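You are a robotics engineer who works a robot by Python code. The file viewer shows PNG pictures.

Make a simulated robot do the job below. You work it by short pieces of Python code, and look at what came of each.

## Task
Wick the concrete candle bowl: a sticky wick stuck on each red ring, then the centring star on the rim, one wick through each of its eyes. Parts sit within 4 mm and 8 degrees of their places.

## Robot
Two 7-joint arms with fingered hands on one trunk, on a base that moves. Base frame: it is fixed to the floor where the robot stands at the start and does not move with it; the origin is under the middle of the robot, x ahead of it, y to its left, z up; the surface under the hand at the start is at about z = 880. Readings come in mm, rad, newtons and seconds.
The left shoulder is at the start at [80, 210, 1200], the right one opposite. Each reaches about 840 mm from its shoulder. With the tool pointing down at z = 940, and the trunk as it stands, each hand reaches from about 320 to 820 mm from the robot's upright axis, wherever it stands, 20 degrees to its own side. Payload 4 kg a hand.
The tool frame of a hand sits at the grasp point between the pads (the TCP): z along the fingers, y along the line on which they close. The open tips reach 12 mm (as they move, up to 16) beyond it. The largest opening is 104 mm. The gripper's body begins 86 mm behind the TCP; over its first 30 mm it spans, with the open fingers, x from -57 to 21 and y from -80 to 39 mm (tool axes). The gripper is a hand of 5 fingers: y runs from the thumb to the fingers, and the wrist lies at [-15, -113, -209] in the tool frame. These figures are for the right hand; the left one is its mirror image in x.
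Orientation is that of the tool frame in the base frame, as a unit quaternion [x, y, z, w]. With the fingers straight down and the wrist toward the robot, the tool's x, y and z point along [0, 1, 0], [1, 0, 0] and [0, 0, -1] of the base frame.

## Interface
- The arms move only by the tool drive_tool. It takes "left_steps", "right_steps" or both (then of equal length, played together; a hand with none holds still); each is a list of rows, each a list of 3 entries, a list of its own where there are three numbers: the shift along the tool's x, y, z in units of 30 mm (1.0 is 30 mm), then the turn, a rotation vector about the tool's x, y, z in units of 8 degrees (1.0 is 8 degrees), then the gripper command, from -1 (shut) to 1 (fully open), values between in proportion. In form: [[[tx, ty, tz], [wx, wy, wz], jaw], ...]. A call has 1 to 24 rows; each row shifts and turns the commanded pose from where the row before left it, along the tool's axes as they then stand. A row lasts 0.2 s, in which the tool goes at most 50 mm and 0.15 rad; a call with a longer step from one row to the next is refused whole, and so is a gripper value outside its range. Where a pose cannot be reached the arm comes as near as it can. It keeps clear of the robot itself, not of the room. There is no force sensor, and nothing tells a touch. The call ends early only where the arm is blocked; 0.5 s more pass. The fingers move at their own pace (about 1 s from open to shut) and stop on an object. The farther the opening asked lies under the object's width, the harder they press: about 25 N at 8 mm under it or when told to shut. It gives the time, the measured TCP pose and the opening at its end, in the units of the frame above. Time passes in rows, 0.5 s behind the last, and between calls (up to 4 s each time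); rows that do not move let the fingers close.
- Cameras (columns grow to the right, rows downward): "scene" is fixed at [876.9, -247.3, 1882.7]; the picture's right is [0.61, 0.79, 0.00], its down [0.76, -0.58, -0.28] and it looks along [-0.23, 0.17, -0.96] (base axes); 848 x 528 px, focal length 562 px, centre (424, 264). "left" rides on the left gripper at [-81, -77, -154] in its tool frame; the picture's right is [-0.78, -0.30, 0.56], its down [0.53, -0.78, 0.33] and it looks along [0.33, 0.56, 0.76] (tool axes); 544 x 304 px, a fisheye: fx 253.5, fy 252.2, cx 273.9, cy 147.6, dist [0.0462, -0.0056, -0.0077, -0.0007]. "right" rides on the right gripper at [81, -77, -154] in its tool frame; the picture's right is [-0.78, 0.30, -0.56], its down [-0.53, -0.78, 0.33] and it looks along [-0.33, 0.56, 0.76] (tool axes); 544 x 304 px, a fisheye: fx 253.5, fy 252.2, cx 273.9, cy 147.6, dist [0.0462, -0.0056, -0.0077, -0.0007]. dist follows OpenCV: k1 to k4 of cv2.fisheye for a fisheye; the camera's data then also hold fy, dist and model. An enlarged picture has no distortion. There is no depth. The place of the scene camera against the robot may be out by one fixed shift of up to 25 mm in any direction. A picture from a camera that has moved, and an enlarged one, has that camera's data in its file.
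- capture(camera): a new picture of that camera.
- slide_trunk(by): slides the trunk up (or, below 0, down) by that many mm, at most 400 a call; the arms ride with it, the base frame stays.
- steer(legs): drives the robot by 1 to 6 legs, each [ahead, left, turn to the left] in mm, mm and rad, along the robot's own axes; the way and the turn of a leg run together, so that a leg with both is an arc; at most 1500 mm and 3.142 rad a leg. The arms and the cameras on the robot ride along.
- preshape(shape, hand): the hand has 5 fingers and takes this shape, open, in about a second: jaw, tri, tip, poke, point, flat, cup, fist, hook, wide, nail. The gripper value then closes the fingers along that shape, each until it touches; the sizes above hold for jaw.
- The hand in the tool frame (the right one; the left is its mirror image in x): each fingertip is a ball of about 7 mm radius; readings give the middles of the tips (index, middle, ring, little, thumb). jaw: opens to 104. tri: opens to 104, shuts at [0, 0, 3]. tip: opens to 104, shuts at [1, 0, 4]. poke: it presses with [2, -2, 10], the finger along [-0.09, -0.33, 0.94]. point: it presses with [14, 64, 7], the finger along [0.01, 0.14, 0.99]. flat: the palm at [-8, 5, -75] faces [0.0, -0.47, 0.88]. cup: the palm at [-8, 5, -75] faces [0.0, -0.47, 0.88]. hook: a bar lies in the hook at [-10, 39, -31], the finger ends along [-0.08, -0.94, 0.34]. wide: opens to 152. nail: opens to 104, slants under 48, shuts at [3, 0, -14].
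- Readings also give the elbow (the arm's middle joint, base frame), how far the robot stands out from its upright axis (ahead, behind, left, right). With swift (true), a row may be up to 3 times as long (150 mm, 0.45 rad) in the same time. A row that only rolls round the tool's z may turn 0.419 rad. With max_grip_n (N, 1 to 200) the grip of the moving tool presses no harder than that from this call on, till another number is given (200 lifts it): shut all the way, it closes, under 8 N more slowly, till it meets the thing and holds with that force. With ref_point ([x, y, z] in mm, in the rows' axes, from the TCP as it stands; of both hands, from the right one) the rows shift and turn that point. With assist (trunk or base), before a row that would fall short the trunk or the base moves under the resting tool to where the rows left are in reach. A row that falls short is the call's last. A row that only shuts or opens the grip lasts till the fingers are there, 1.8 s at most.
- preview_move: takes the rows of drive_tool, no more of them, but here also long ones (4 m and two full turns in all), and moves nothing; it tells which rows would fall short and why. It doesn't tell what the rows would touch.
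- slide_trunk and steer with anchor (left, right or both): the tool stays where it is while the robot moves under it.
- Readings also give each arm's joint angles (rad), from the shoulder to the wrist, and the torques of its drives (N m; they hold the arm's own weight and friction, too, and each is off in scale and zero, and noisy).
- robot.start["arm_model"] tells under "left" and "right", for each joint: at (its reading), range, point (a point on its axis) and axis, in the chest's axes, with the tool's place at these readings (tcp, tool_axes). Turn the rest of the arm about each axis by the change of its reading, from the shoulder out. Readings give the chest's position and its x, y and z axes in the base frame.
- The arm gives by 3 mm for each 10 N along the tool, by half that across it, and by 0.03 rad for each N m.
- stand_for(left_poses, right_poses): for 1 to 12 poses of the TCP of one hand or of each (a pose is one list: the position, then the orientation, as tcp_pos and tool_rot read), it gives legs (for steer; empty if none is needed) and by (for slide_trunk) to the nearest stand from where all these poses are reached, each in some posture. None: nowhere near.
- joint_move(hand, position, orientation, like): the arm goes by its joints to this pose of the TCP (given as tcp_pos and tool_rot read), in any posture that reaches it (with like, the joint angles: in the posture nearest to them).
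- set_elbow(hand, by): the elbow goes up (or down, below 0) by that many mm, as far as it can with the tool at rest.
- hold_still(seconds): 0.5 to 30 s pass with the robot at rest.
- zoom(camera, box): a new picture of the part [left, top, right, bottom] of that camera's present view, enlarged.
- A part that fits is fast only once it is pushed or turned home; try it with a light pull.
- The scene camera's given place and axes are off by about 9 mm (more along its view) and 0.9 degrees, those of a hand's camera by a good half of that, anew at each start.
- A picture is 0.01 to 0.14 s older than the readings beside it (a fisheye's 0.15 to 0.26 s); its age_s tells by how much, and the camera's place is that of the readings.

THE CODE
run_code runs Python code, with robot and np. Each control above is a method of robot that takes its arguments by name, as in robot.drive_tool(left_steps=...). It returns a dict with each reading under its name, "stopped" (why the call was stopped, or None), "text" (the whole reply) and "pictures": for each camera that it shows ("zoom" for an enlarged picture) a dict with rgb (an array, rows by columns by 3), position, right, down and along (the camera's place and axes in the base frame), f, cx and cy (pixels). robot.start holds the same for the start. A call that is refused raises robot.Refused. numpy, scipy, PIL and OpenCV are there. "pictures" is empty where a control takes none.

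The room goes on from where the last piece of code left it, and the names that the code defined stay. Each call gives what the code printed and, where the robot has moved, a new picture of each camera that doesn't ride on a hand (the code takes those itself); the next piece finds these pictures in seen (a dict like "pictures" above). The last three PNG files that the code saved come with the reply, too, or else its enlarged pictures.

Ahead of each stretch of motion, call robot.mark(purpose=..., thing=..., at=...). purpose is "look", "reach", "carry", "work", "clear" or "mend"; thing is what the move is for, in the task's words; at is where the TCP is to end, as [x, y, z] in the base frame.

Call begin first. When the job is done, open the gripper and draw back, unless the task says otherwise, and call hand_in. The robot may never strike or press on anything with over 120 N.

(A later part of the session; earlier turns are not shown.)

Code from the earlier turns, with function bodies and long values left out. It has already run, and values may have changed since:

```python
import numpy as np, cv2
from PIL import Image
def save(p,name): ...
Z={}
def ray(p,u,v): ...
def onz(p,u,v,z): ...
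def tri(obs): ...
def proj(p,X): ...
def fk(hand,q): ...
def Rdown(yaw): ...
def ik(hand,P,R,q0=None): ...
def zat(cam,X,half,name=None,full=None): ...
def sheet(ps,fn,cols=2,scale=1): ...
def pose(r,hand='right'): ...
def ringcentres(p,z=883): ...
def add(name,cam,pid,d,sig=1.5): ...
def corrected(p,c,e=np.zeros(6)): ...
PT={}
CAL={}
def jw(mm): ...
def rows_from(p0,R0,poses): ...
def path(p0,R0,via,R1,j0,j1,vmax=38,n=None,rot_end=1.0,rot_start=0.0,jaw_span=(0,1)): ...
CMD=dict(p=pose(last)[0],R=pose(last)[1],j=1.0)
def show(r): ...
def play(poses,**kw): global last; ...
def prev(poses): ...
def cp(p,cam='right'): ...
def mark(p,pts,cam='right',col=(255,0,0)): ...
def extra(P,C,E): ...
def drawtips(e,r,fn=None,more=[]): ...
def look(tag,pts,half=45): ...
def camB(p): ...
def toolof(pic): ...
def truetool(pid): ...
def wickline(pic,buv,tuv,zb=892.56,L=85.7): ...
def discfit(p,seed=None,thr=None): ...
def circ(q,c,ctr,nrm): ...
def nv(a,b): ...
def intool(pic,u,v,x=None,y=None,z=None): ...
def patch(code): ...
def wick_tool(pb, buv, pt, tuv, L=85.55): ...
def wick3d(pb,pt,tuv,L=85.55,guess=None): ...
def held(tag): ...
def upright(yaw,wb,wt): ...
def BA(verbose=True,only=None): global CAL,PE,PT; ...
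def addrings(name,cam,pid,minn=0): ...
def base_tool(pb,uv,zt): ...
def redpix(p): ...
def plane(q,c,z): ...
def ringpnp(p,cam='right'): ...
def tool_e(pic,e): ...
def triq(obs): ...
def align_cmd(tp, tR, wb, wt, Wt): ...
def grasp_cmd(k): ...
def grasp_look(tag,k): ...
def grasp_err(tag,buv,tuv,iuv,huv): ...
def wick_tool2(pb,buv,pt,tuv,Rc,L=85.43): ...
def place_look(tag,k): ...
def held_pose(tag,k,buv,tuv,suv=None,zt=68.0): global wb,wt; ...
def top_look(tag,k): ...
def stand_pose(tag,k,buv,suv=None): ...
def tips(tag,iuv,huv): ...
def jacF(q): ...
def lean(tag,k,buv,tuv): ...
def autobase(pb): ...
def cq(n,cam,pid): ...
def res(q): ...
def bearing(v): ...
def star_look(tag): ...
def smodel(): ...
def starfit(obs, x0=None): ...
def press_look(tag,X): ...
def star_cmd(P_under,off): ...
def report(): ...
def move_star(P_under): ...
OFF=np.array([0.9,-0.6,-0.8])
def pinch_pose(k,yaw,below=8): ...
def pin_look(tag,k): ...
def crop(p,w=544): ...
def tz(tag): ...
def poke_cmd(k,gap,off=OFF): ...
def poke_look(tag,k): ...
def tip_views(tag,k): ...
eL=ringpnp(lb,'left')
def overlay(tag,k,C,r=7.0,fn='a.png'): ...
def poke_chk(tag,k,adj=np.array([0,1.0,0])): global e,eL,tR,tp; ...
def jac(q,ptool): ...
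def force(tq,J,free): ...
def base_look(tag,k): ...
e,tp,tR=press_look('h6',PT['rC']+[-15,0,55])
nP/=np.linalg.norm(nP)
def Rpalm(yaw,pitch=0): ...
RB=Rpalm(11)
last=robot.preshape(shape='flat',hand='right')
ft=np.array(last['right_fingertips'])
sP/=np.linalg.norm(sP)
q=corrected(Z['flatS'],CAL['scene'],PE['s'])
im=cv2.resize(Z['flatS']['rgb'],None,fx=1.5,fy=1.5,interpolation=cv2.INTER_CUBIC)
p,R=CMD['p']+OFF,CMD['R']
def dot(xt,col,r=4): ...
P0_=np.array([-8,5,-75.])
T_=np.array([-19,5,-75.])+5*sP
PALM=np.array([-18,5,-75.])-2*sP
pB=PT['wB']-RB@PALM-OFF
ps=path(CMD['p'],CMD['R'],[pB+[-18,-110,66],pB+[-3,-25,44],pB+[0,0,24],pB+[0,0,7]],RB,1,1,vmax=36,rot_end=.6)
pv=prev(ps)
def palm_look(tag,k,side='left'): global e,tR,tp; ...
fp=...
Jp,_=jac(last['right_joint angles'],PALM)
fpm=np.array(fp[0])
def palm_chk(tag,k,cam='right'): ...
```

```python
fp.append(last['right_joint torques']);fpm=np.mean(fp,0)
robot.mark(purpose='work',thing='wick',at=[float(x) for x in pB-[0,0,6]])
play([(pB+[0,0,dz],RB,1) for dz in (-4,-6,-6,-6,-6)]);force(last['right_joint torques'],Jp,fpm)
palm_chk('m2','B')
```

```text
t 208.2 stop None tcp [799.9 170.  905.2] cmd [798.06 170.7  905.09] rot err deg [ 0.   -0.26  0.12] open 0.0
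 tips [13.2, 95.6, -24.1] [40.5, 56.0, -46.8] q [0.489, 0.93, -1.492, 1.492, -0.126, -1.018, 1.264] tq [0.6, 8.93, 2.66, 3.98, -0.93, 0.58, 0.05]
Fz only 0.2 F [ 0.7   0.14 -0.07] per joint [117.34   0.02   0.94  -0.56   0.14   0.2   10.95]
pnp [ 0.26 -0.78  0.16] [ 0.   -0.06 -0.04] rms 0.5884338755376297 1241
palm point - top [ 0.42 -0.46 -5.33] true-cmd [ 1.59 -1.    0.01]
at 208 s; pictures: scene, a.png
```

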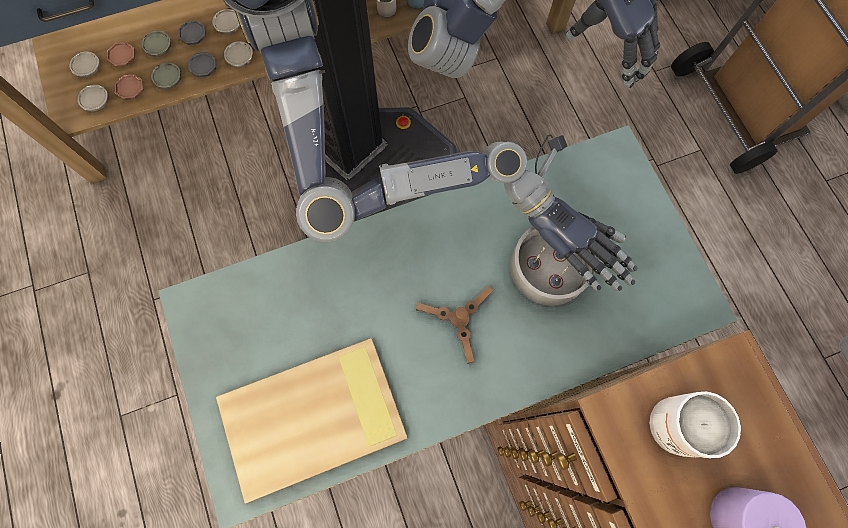

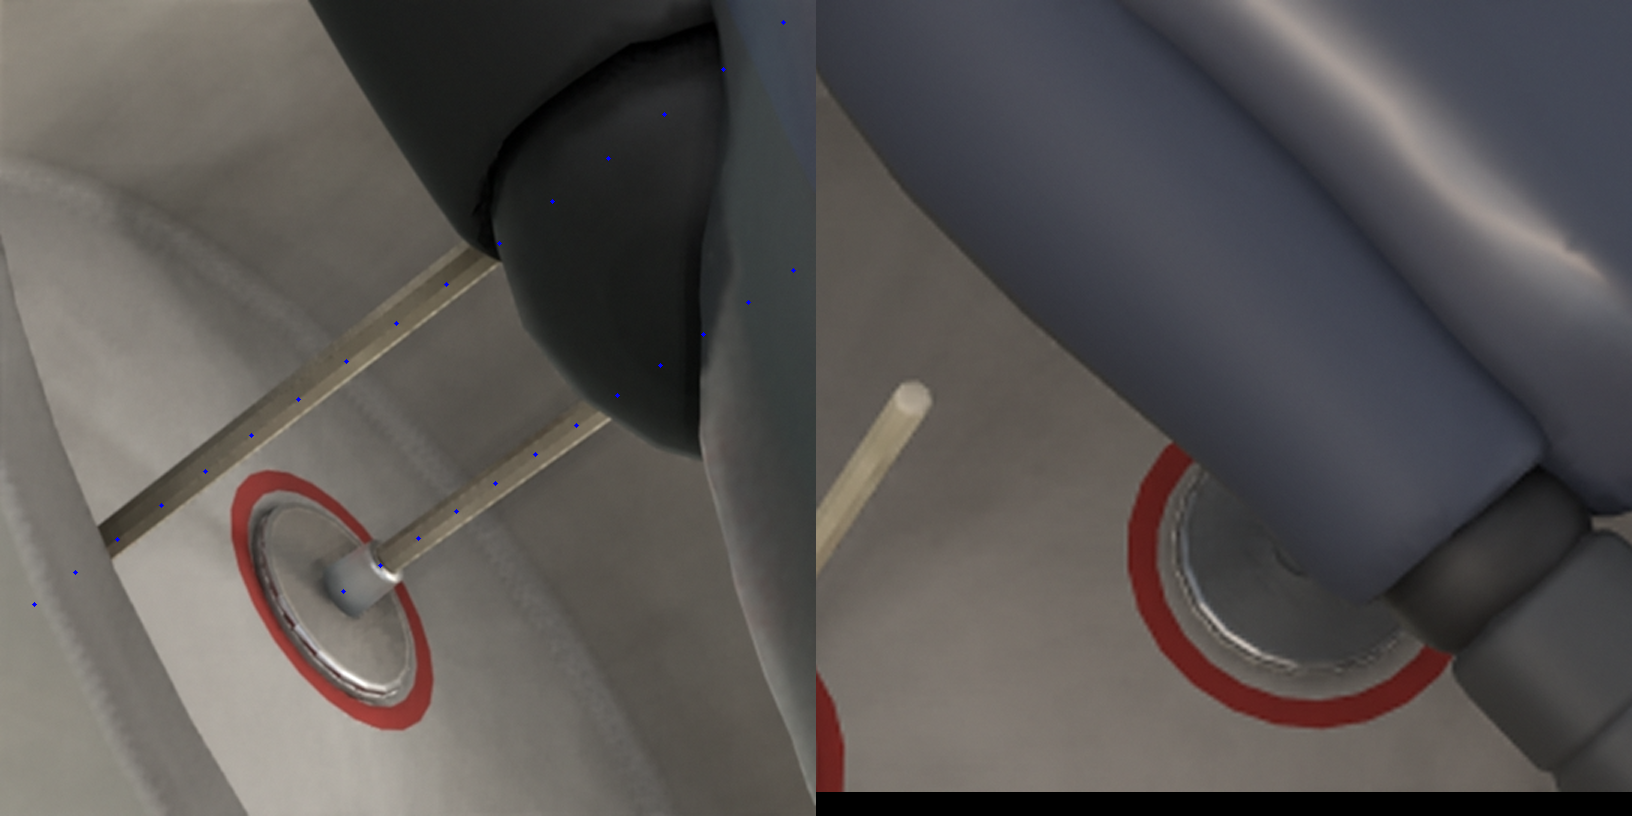

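```python
fp.append(last['right_joint torques']);fpm=np.mean(fp,0)
robot.mark(purpose='work',thing='wick',at=[float(x) for x in pB-[0,0,10]])
play([(pB+[0,0,dz],RB,1) for dz in (-8,-10,-10,-10,-10)]);force(last['right_joint torques'],Jp,fpm)
palm_chk('m3','B')
```

```text
t 209.3 stop None tcp [800.3 170.9 901.1] cmd [798.06 170.7  901.09] rot err deg [ 0.   -0.26  0.12] open 0.0
 tips [13.2, 95.6, -24.1] [40.5, 56.0, -46.8] q [0.487, 0.923, -1.494, 1.482, -0.134, -1.009, 1.269] tq [0.56, 8.84, 2.82, 3.63, -0.97, 0.54, 0.1]
Fz only 0.0 F [-0.24  0.24  0.05] per joint [195.56   0.24   0.08   1.14  -0.19   0.92  25.55]
pnp [0.38 0.52 1.03] [-0.   -0.04 -0.01] rms 0.5821124642704001 1097
palm point - top [ 0.45  0.29 -8.42] true-cmd [ 1.51 -0.17  0.9 ]
at 209 s; pictures: scene, a.png
```

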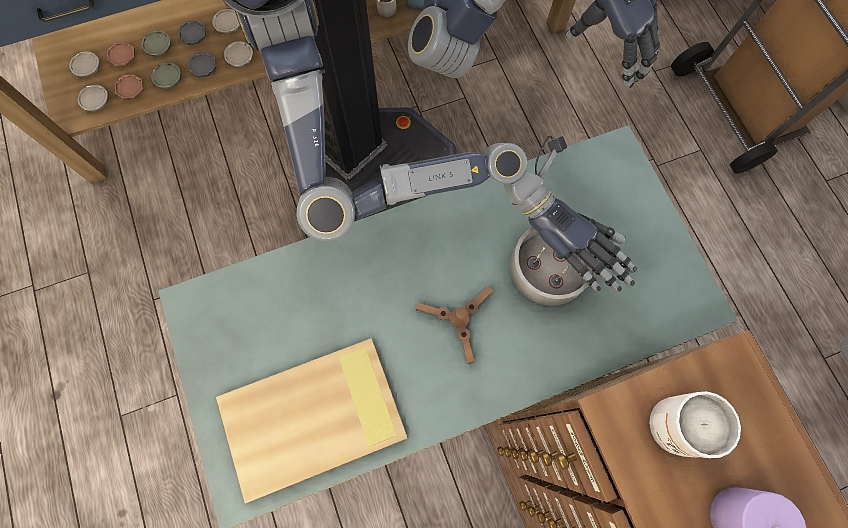

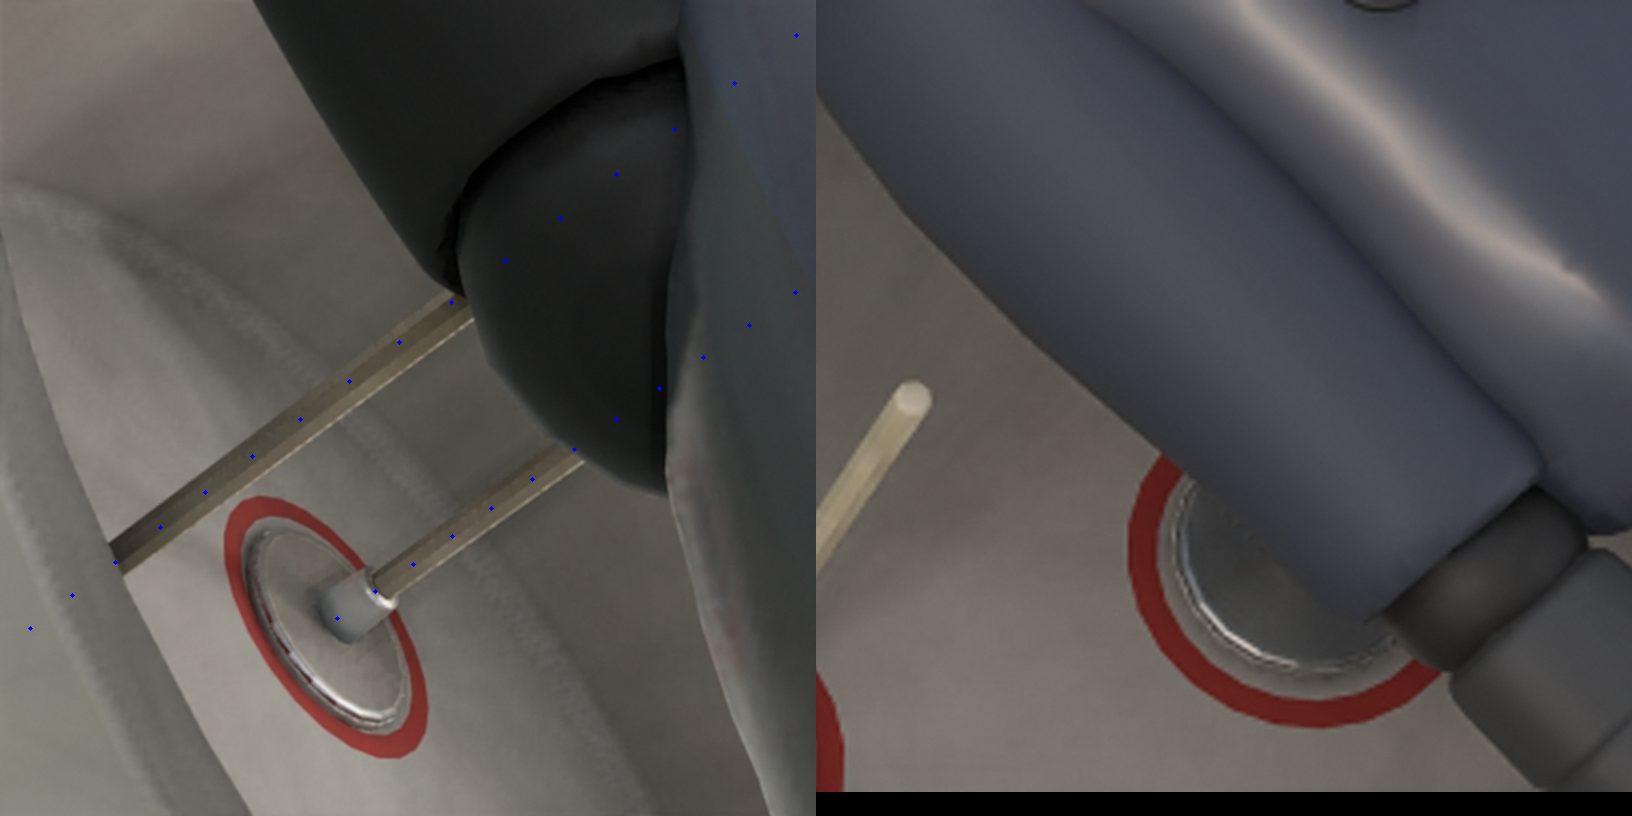

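```python
qL=corrected(Z['m0L'],CAL['left'],eL);qS=corrected(Z['m0S'],CAL['scene'],PE['s'])
t0=pB+[0,0,7]+np.array([1.5,-0.6,-0.2])
for nm,l_,s_ in (('screw distal ulnar',(1276,174),(787,109)),('screw distal radial',(1110,293),(873,12))):
    X,er=tri([(qL,(l_[0]-816)/1.5,l_[1]/1.5),(qS,s_[0]/1.5,s_[1]/1.5)]);xt=RB.T@(X-t0);print(nm,er,'x',xt[0],'s',(xt-P0_)@sP,'above plane',-(xt-P0_)@nP)
s=zat('scene',[790,140,985],30,'m3w');sheet([s],'b.png',1,1.5)
l=zat('left',[790,140,975],45,'m3l');sheet([l],'a.png',1,2)
```

```text
screw distal ulnar [0.6, 0.6] x -24.494215954866515 s -23.952880627403633 above plane 33.644414944588455
screw distal radial [0.6, 0.6] x -0.27348375243493817 s -24.05349401377902 above plane 33.94166604197018
at 209 s; pictures: b.png, a.png
```

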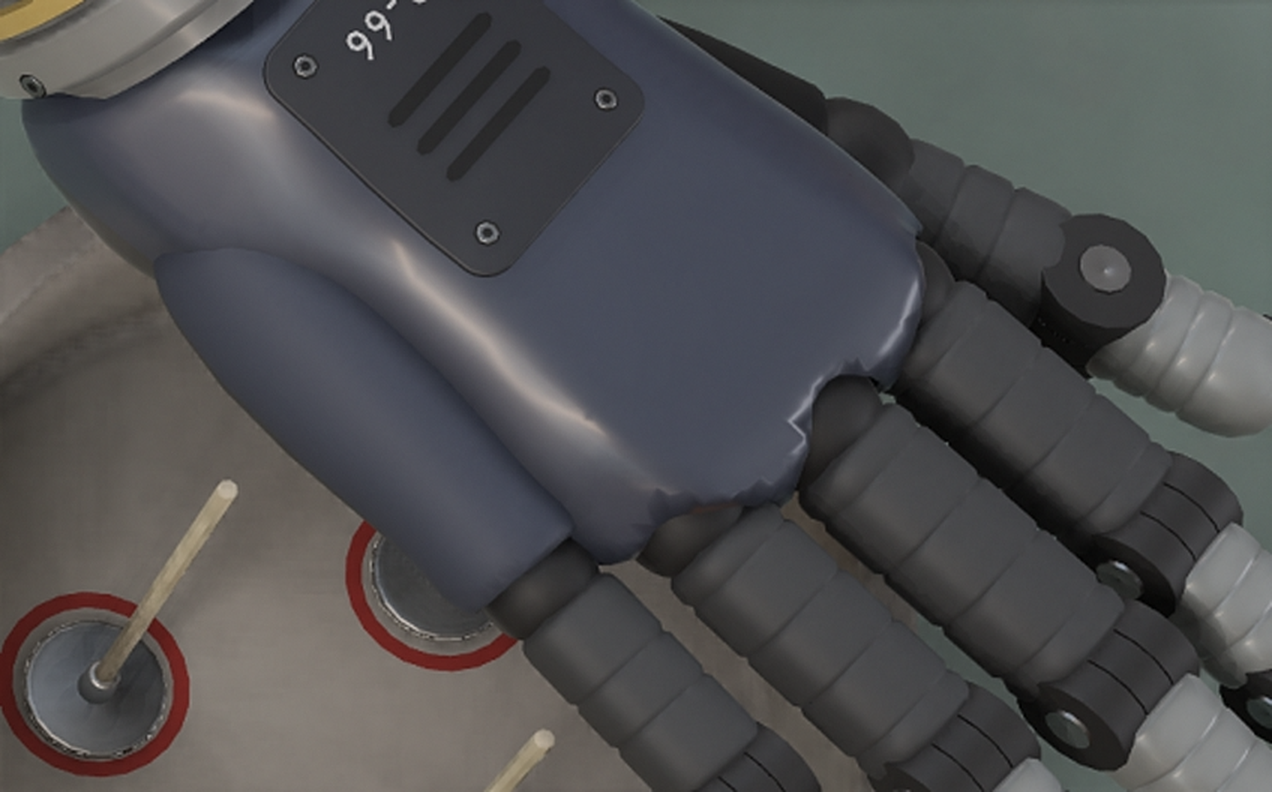

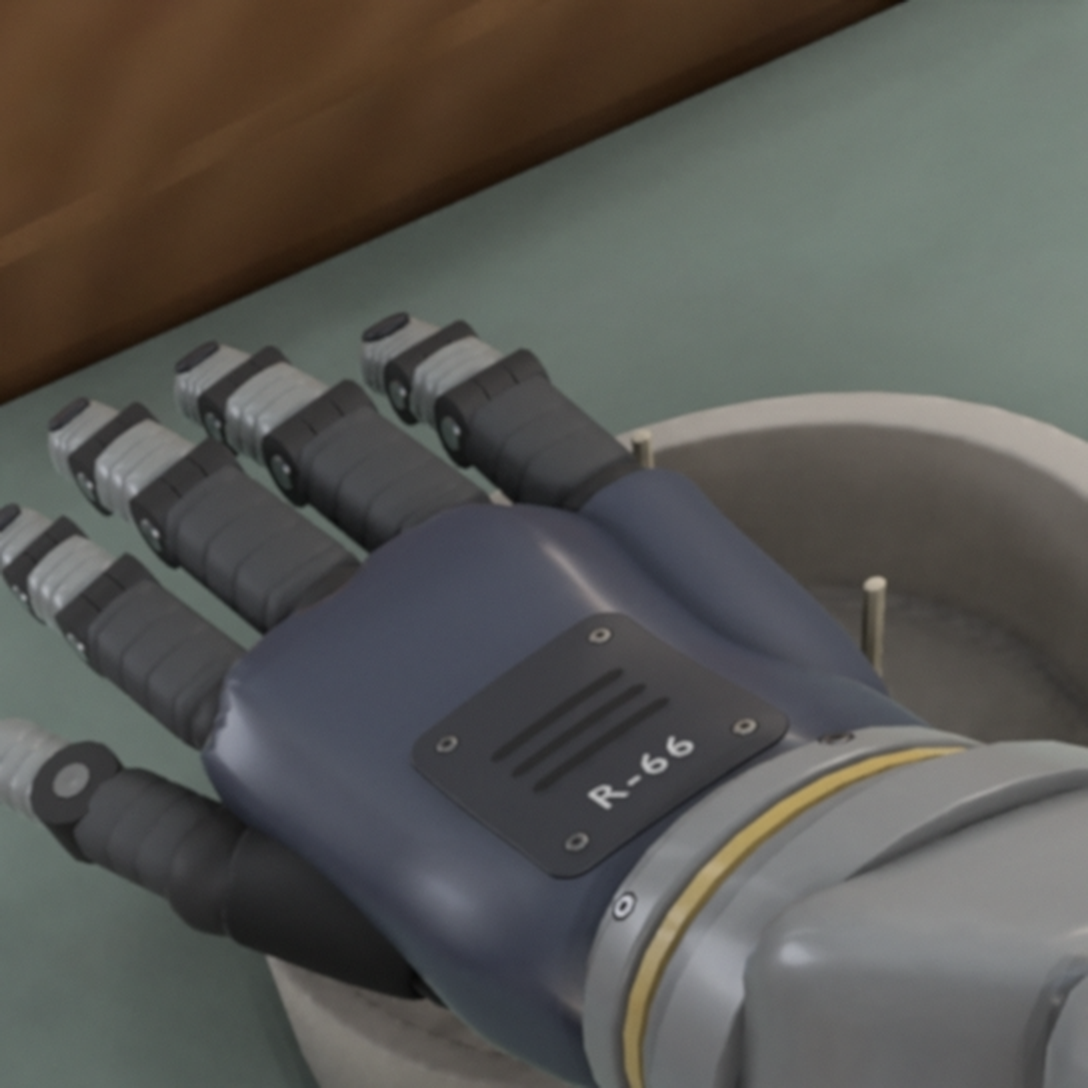

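```python
fp.append(last['right_joint torques']);fpm=np.mean(fp,0)
robot.mark(purpose='work',thing='wick',at=[float(x) for x in pB-[0,0,14]])
play([(pB+[0,0,dz],RB,1) for dz in (-12,-14,-14,-14,-14)]);force(last['right_joint torques'],Jp,fpm)
palm_chk('m4','B')
```

```text
t 210.4 stop None tcp [797.8 171.9 898.1] cmd [798.06 170.7  897.09] rot err deg [-0.1  -0.21  0.19] open 0.0
 tips [13.2, 95.6, -24.1] [40.5, 56.0, -46.8] q [0.485, 0.918, -1.496, 1.478, -0.14, -1.007, 1.269] tq [0.68, 8.36, 2.25, 3.35, -0.54, 0.29, 0.06]
Fz only 3.0 F [1.16 0.97 2.5 ] per joint [-205.34    1.37    2.01    2.07    2.97    5.59    4.56]
pnp [0.06 0.41 1.44] [-0.03 -0.05  0.  ] rms 0.5988243220646347 954
palm point - top [ -0.17   0.79 -11.17] true-cmd [0.81 0.12 2.04]
at 210 s; pictures: scene, a.png
```

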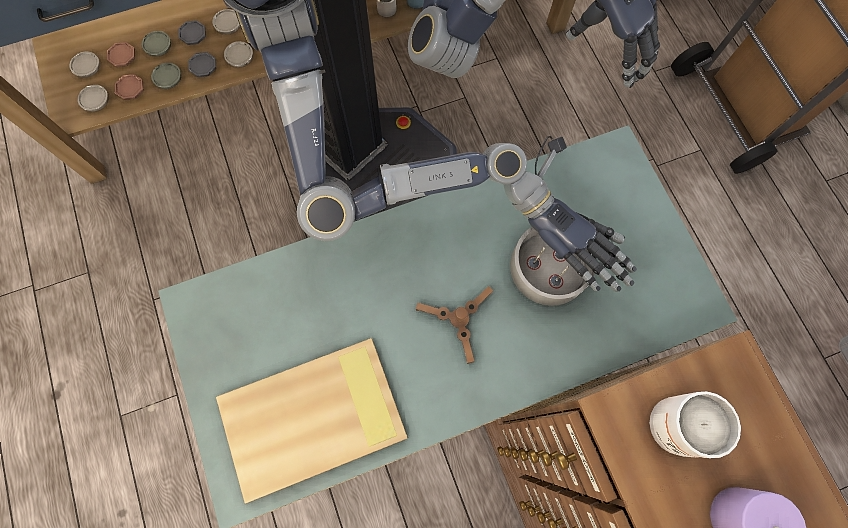

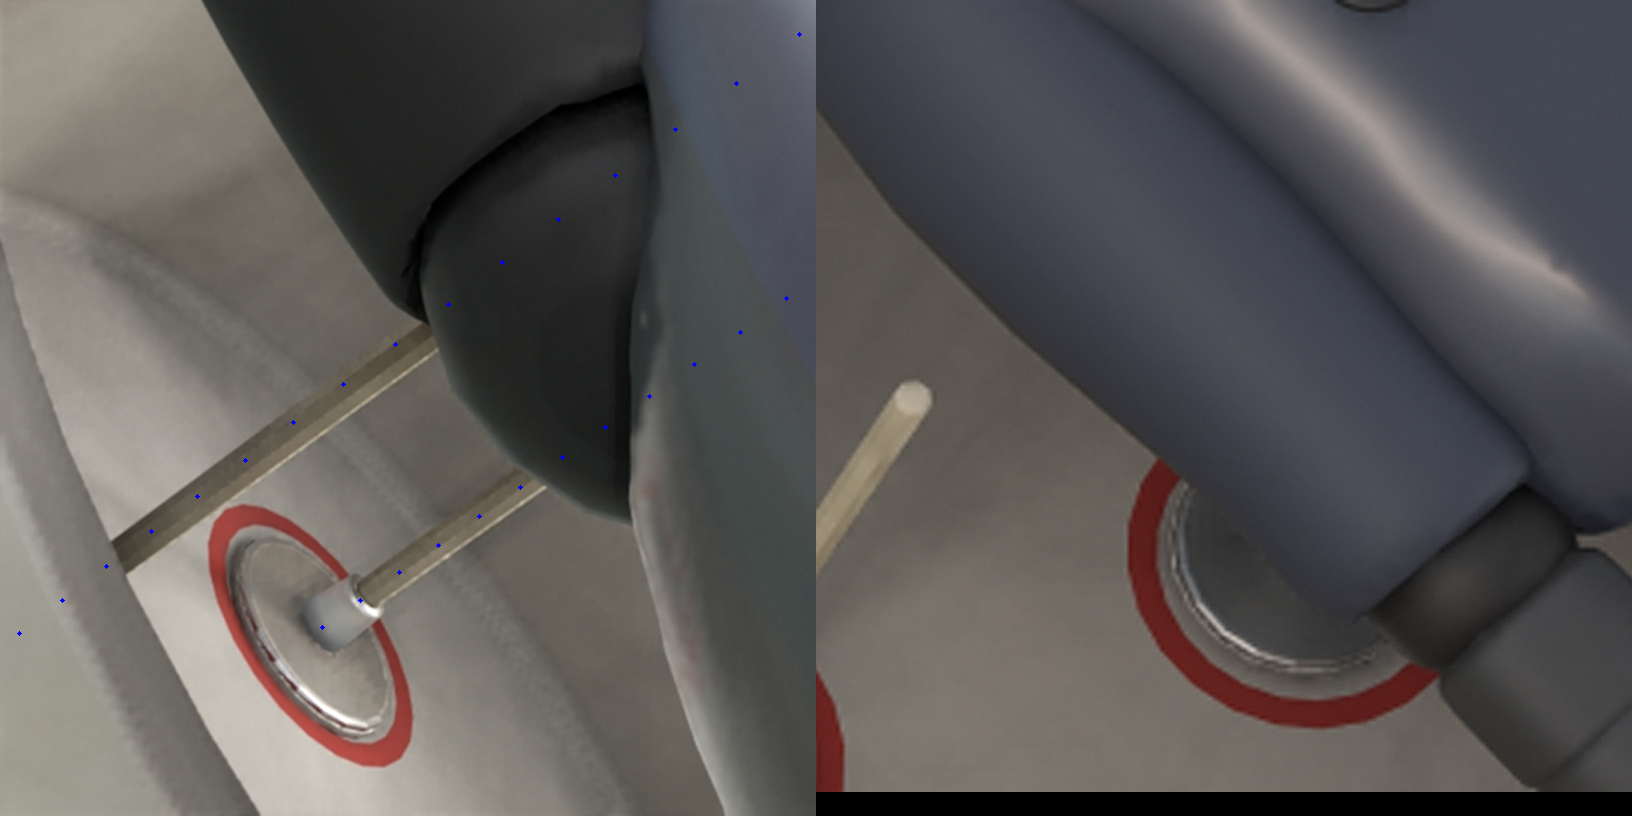

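```python
robot.mark(purpose='work',thing='wick',at=[float(x) for x in pB-[0,0,20]])
play([(pB+[0,0,dz],RB,1) for dz in (-16,-18,-20,-20,-20,-20)]);force(last['right_joint torques'],Jp,fpm)
palm_chk('m5','B')
```

```text
t 211.7 stop None tcp [798.  171.2 897.4] cmd [798.06 170.7  891.09] rot err deg [-0.36 -0.14  0.2 ] open 0.0
 tips [13.2, 95.6, -24.1] [40.5, 56.0, -46.8] q [0.482, 0.916, -1.494, 1.47, -0.136, -1.004, 1.265] tq [0.85, 5.72, 0.73, 1.89, 0.23, -0.1, 0.12]
Fz only 8.9 F [1.36 1.58 8.19] per joint [-704.01    7.93    7.19    8.38    8.55   13.23   26.46]
pnp [-0.83  0.07  1.52] [-0.03 -0.05 -0.  ] rms 0.607869631816579 949
palm point - top [  0.01   1.03 -12.87] true-cmd [0.71 0.27 6.19]
at 212 s; pictures: scene, a.png
```

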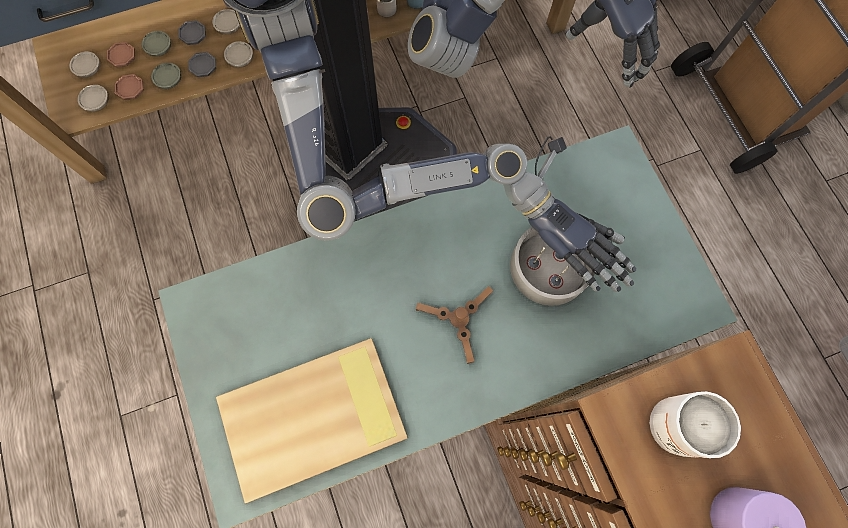

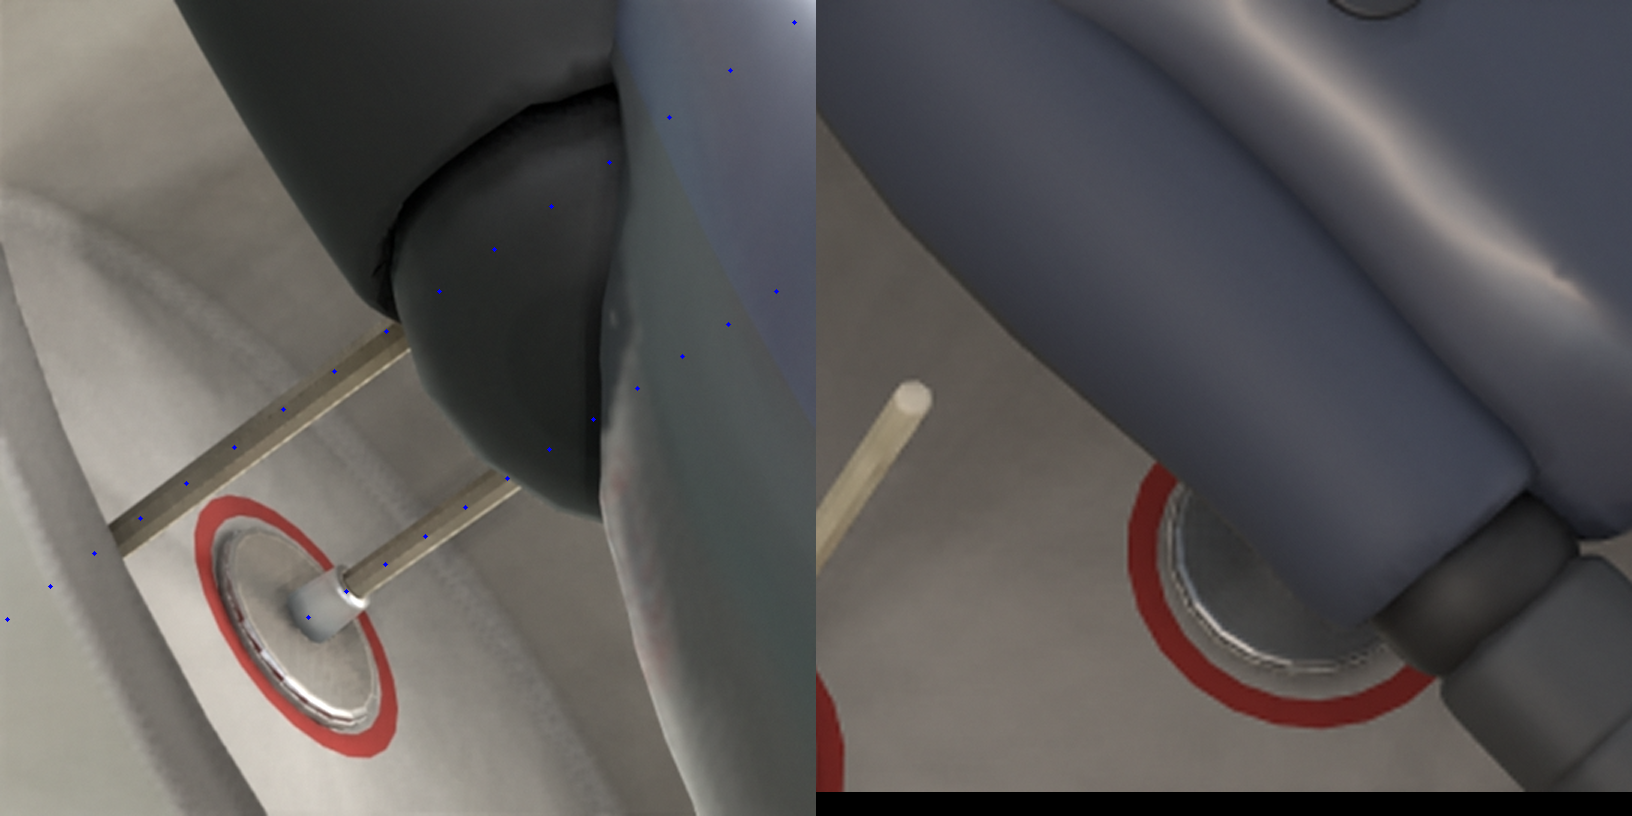

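```python
robot.mark(purpose='work',thing='wick',at=[float(x) for x in pB-[0,0,29]])
play([(pB+[0,0,dz],RB,1) for dz in (-23,-26,-29,-29,-29,-29)]);force(last['right_joint torques'],Jp,fpm)
palm_chk('m6','B')
```

```text
t 213.0 stop None tcp [799.1 170.4 895.7] cmd [798.06 170.7  882.09] rot err deg [-0.75  0.    0.35] open 0.0
 tips [13.2, 95.6, -24.1] [40.5, 56.0, -46.8] q [0.478, 0.915, -1.492, 1.457, -0.136, -0.997, 1.257] tq [0.55, 1.94, -2.01, -0.4, 1.45, -0.75, 0.18]
Fz only 18.2 F [ 2.66  2.79 16.91] per joint [176.    17.31  16.55  18.29  17.4   25.98  48.36]
pnp [-0.71 -0.26  0.64] [-0.03 -0.03 -0.  ] rms 0.5924646728269488 925
palm point - top [  0.57   1.45 -14.85] true-cmd [ 1.14  0.12 12.95]
at 213 s; pictures: scene, a.png
```

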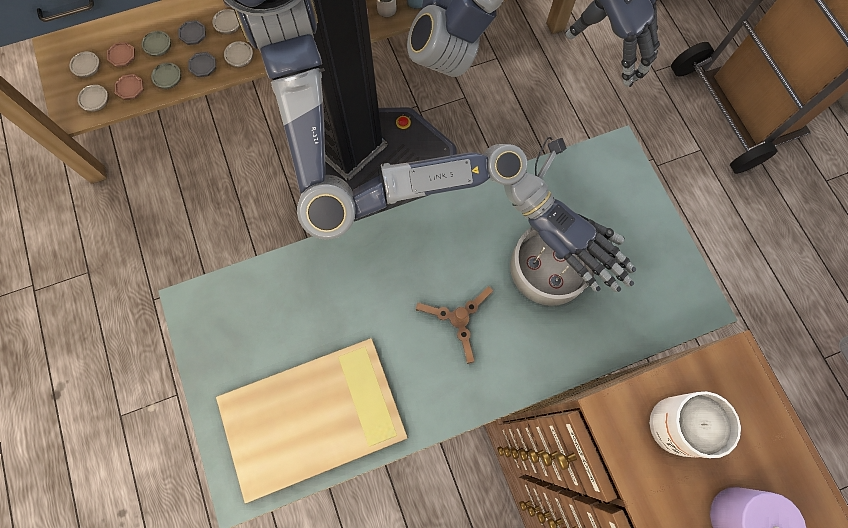

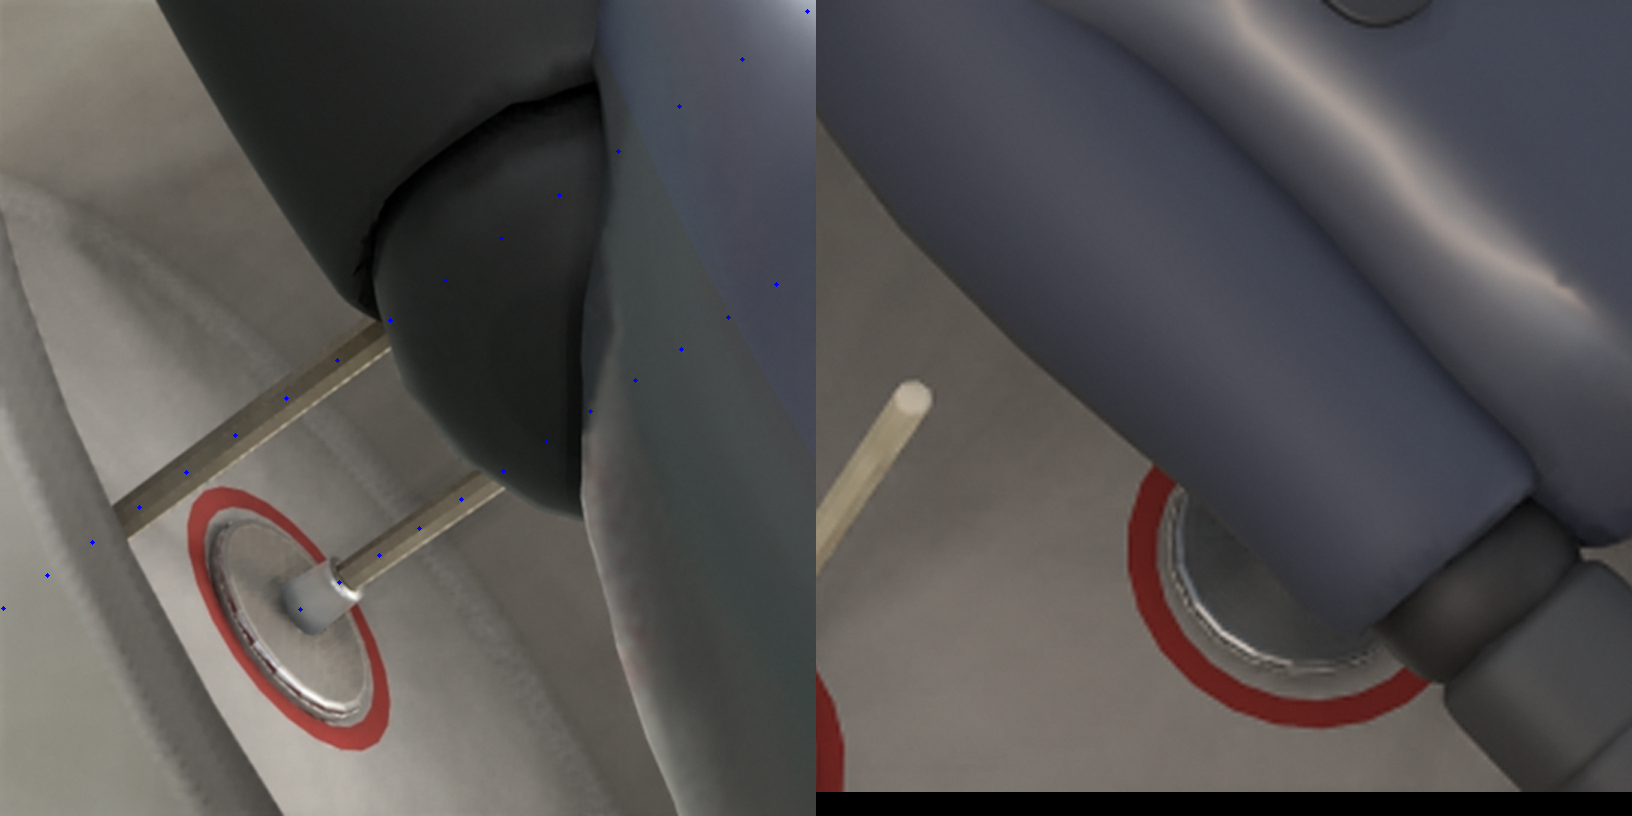

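```python
tg=pB+[0,-0.7,-39.5]
robot.mark(purpose='work',thing='wick',at=[float(x) for x in tg])
play([(pB+[0,dy,dz],RB,1) for dy,dz in ((-.2,-32.5),(-.5,-36),(-.7,-39.5),(-.7,-39.5),(-.7,-39.5),(-.7,-39.5),(-.7,-39.5),(-.7,-39.5))]);force(last['right_joint torques'],Jp,fpm)
palm_chk('m7','B')
```

```text
t 214.7 stop None tcp [799.1 170.4 888.9] cmd [798.06 170.   871.59] rot err deg [-1.05  0.03  0.54] open 0.0
 tips [13.2, 95.6, -24.1] [40.5, 56.0, -46.8] q [0.476, 0.922, -1.511, 1.443, -0.138, -0.99, 1.276] tq [0.67, -1.32, -3.41, -1.41, 2.28, -0.96, 0.23]
Fz only 24.0 F [ 2.9   2.4  22.71] per joint [-176.     25.4    21.33   22.66   23.41   30.1    66.61]
pnp [ 0.24 -1.46  1.07] [-0.01 -0.03 -0.01] rms 0.555712506216137 684
palm point - top [  0.32   1.41 -20.89] true-cmd [ 0.74  0.46 17.25]
at 215 s; pictures: scene, a.png
```

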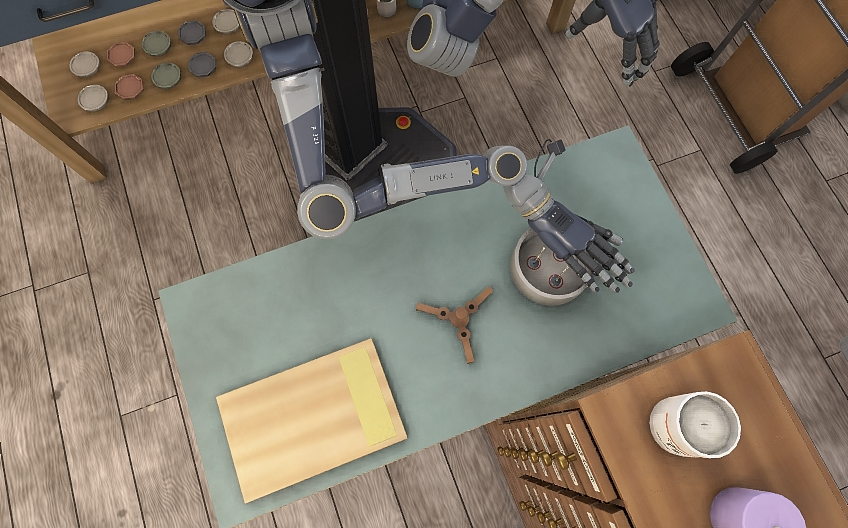

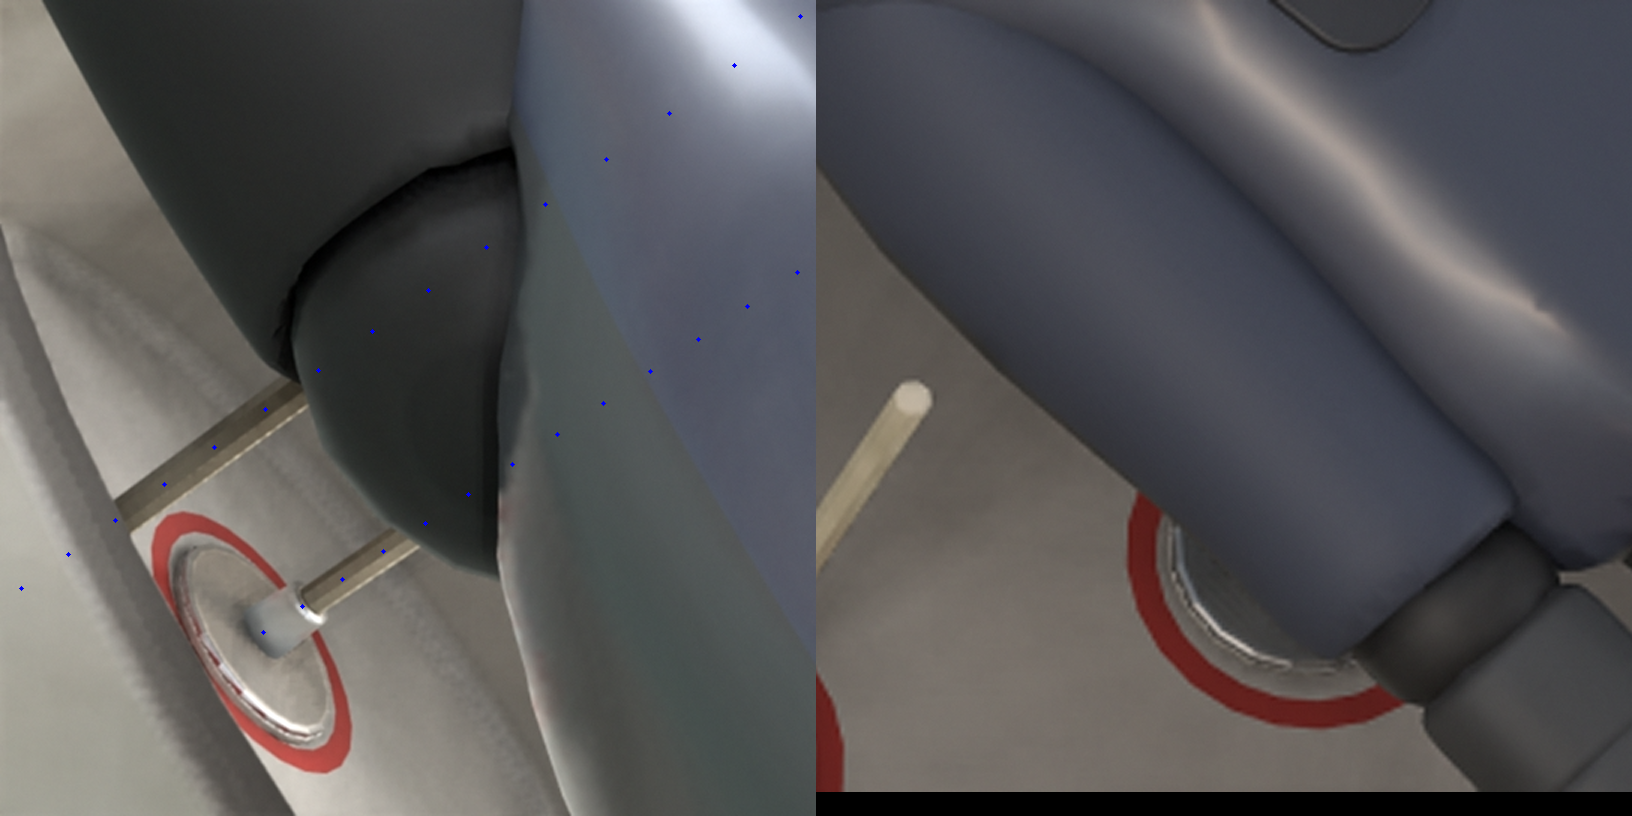

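```python
q1=pB+[0,0,-16]
robot.mark(purpose='work',thing='wick',at=[float(x) for x in q1])
play([(pB+[0,dy,dz],RB,1) for dy,dz in ((-.6,-35),(-.4,-29),(-.2,-23),(0,-18),(0,-16),(0,-16),(0,-16),(0,-16))]);force(last['right_joint torques'],Jp,fpm);t_a=np.array(last['right_joint torques'])
palm_chk('m8','B');im8=np.array(Image.open('a.png'))
print(last['right_fingertips'])
```

```text
t 217.0 stop None tcp [800.  169.8 894.9] cmd [798.06 170.7  895.09] rot err deg [ 0.14 -0.27  0.24] open 0.0
 tips [13.2, 95.6, -24.1] [40.5, 56.0, -46.8] q [0.487, 0.915, -1.499, 1.471, -0.148, -0.998, 1.279] tq [0.36, 8.6, 2.85, 3.84, -1.03, 0.62, 0.12]
Fz only -0.5 F [ 0.1  -0.1  -0.48] per joint [733.34   0.78  -0.04  -0.05  -0.58  -0.88  26.46]
pnp [0.66 0.34 1.66] [-0.04 -0.04  0.  ] rms 0.6013250475333285 936
palm point - top [  0.14   0.46 -14.61] true-cmd [1.26 0.03 0.74]
[[13.2, 95.6, -24.1], [-10.4, 106.9, -19.5], [-33.2, 97.9, -23.8], [-55.4, 74.9, -36.0], [40.5, 56.0, -46.8]]
at 217 s; pictures: scene, a.png
```

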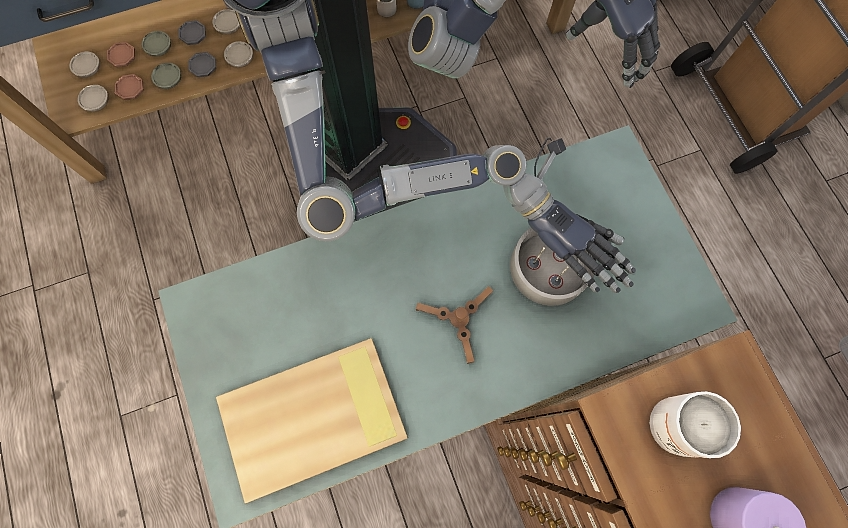

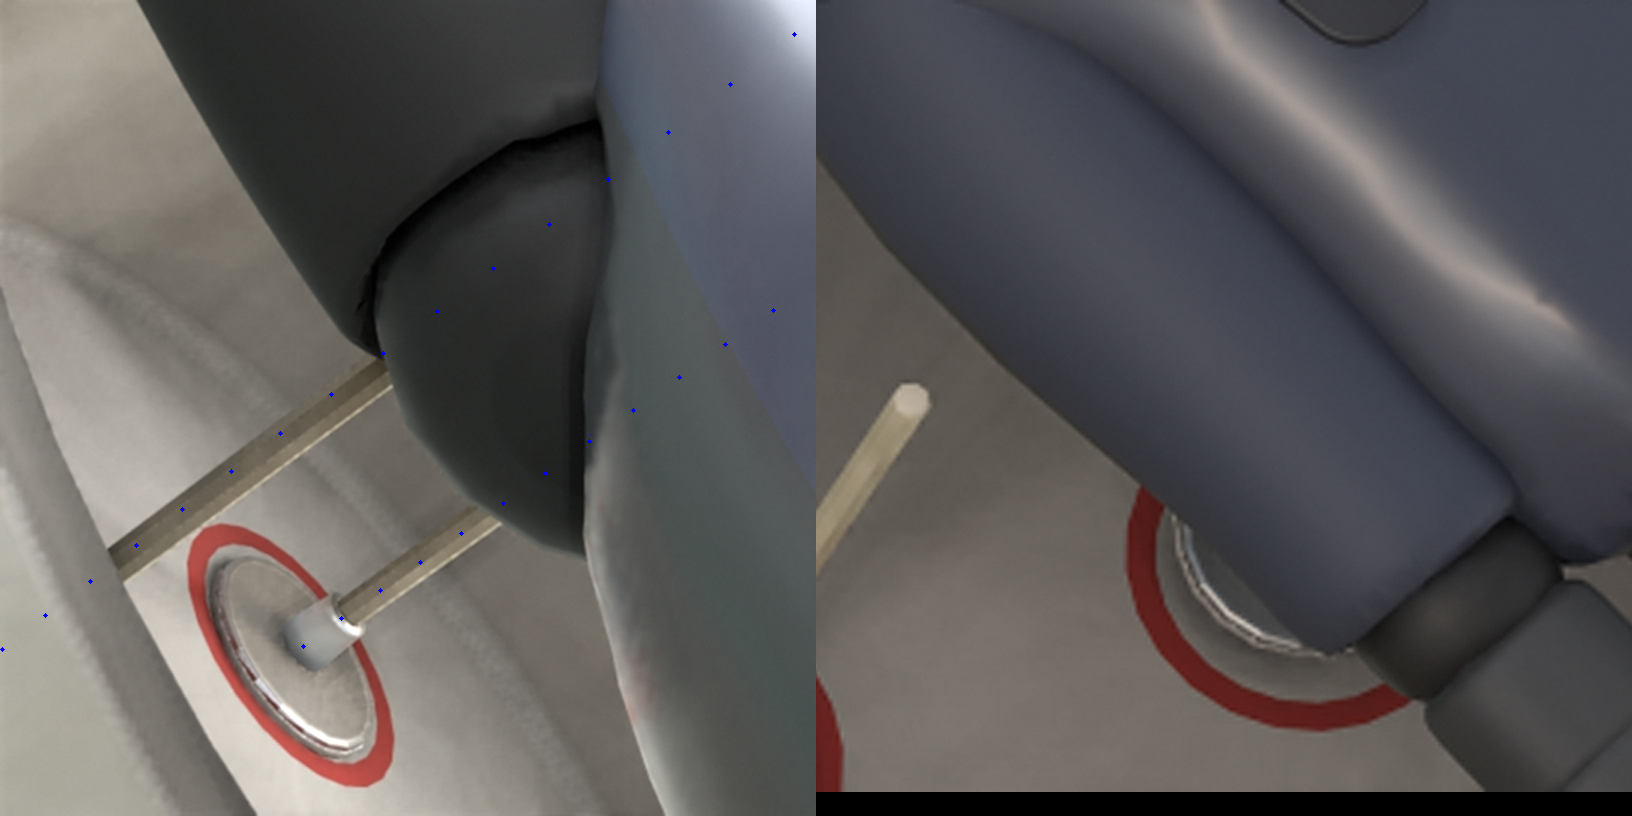

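```python
s=zat('scene',[776,117,915],42,'m8w')
a=Z['t3sc']['rgb'].astype(np.float32).mean(2);b=s['rgb'].astype(np.float32).mean(2)
print(Z['t3sc']['cx'],s['cx'],Z['t3sc']['cy'],s['cy'])
for nm,(x0,y0,x1,y1) in dict(A=(265,260,385,370),C=(405,375,520,485),rimL=(170,250,260,420),rimB=(300,470,520,528)).items():
    w=cv2.createHanningWindow((x1-x0,y1-y0),cv2.CV_32F)
    print(nm,cv2.phaseCorrelate(a[y0:y1,x0:x1].copy(),b[y0:y1,x0:x1].copy(),w))
for n in ('m5S','m6S','m7S','m8S'): print(n,Z[n]['cx'],Z[n]['cy'])
sheet([Z['t3sc'],s],'a.png',1,1.3)
sheet([Z['m7S'],Z['m8S']],'b.png',2,1)
l=zat('left',[790,140,960],45,'m8l');sheet([l],'c.png',1,2)
```

```text
-368.0 -368.0 320.6 320.6
A ((-0.36362151837813883, 0.7839757789805759), 0.7508475753996108)
C ((-0.20751934197350153, 0.5492134877414543), 0.8185074101554023)
rimL ((-0.40916252549927634, 1.1002284646839797), 0.5763175571111985)
rimB ((-1.508737116222079, 0.33499061067399794), 0.4932807436342593)
m5S -1704.0 520.0
m6S -1704.0 520.0
m7S -1704.0 520.0
m8S -1704.0 520.0
at 217 s; pictures: a.png, b.png, c.png
```

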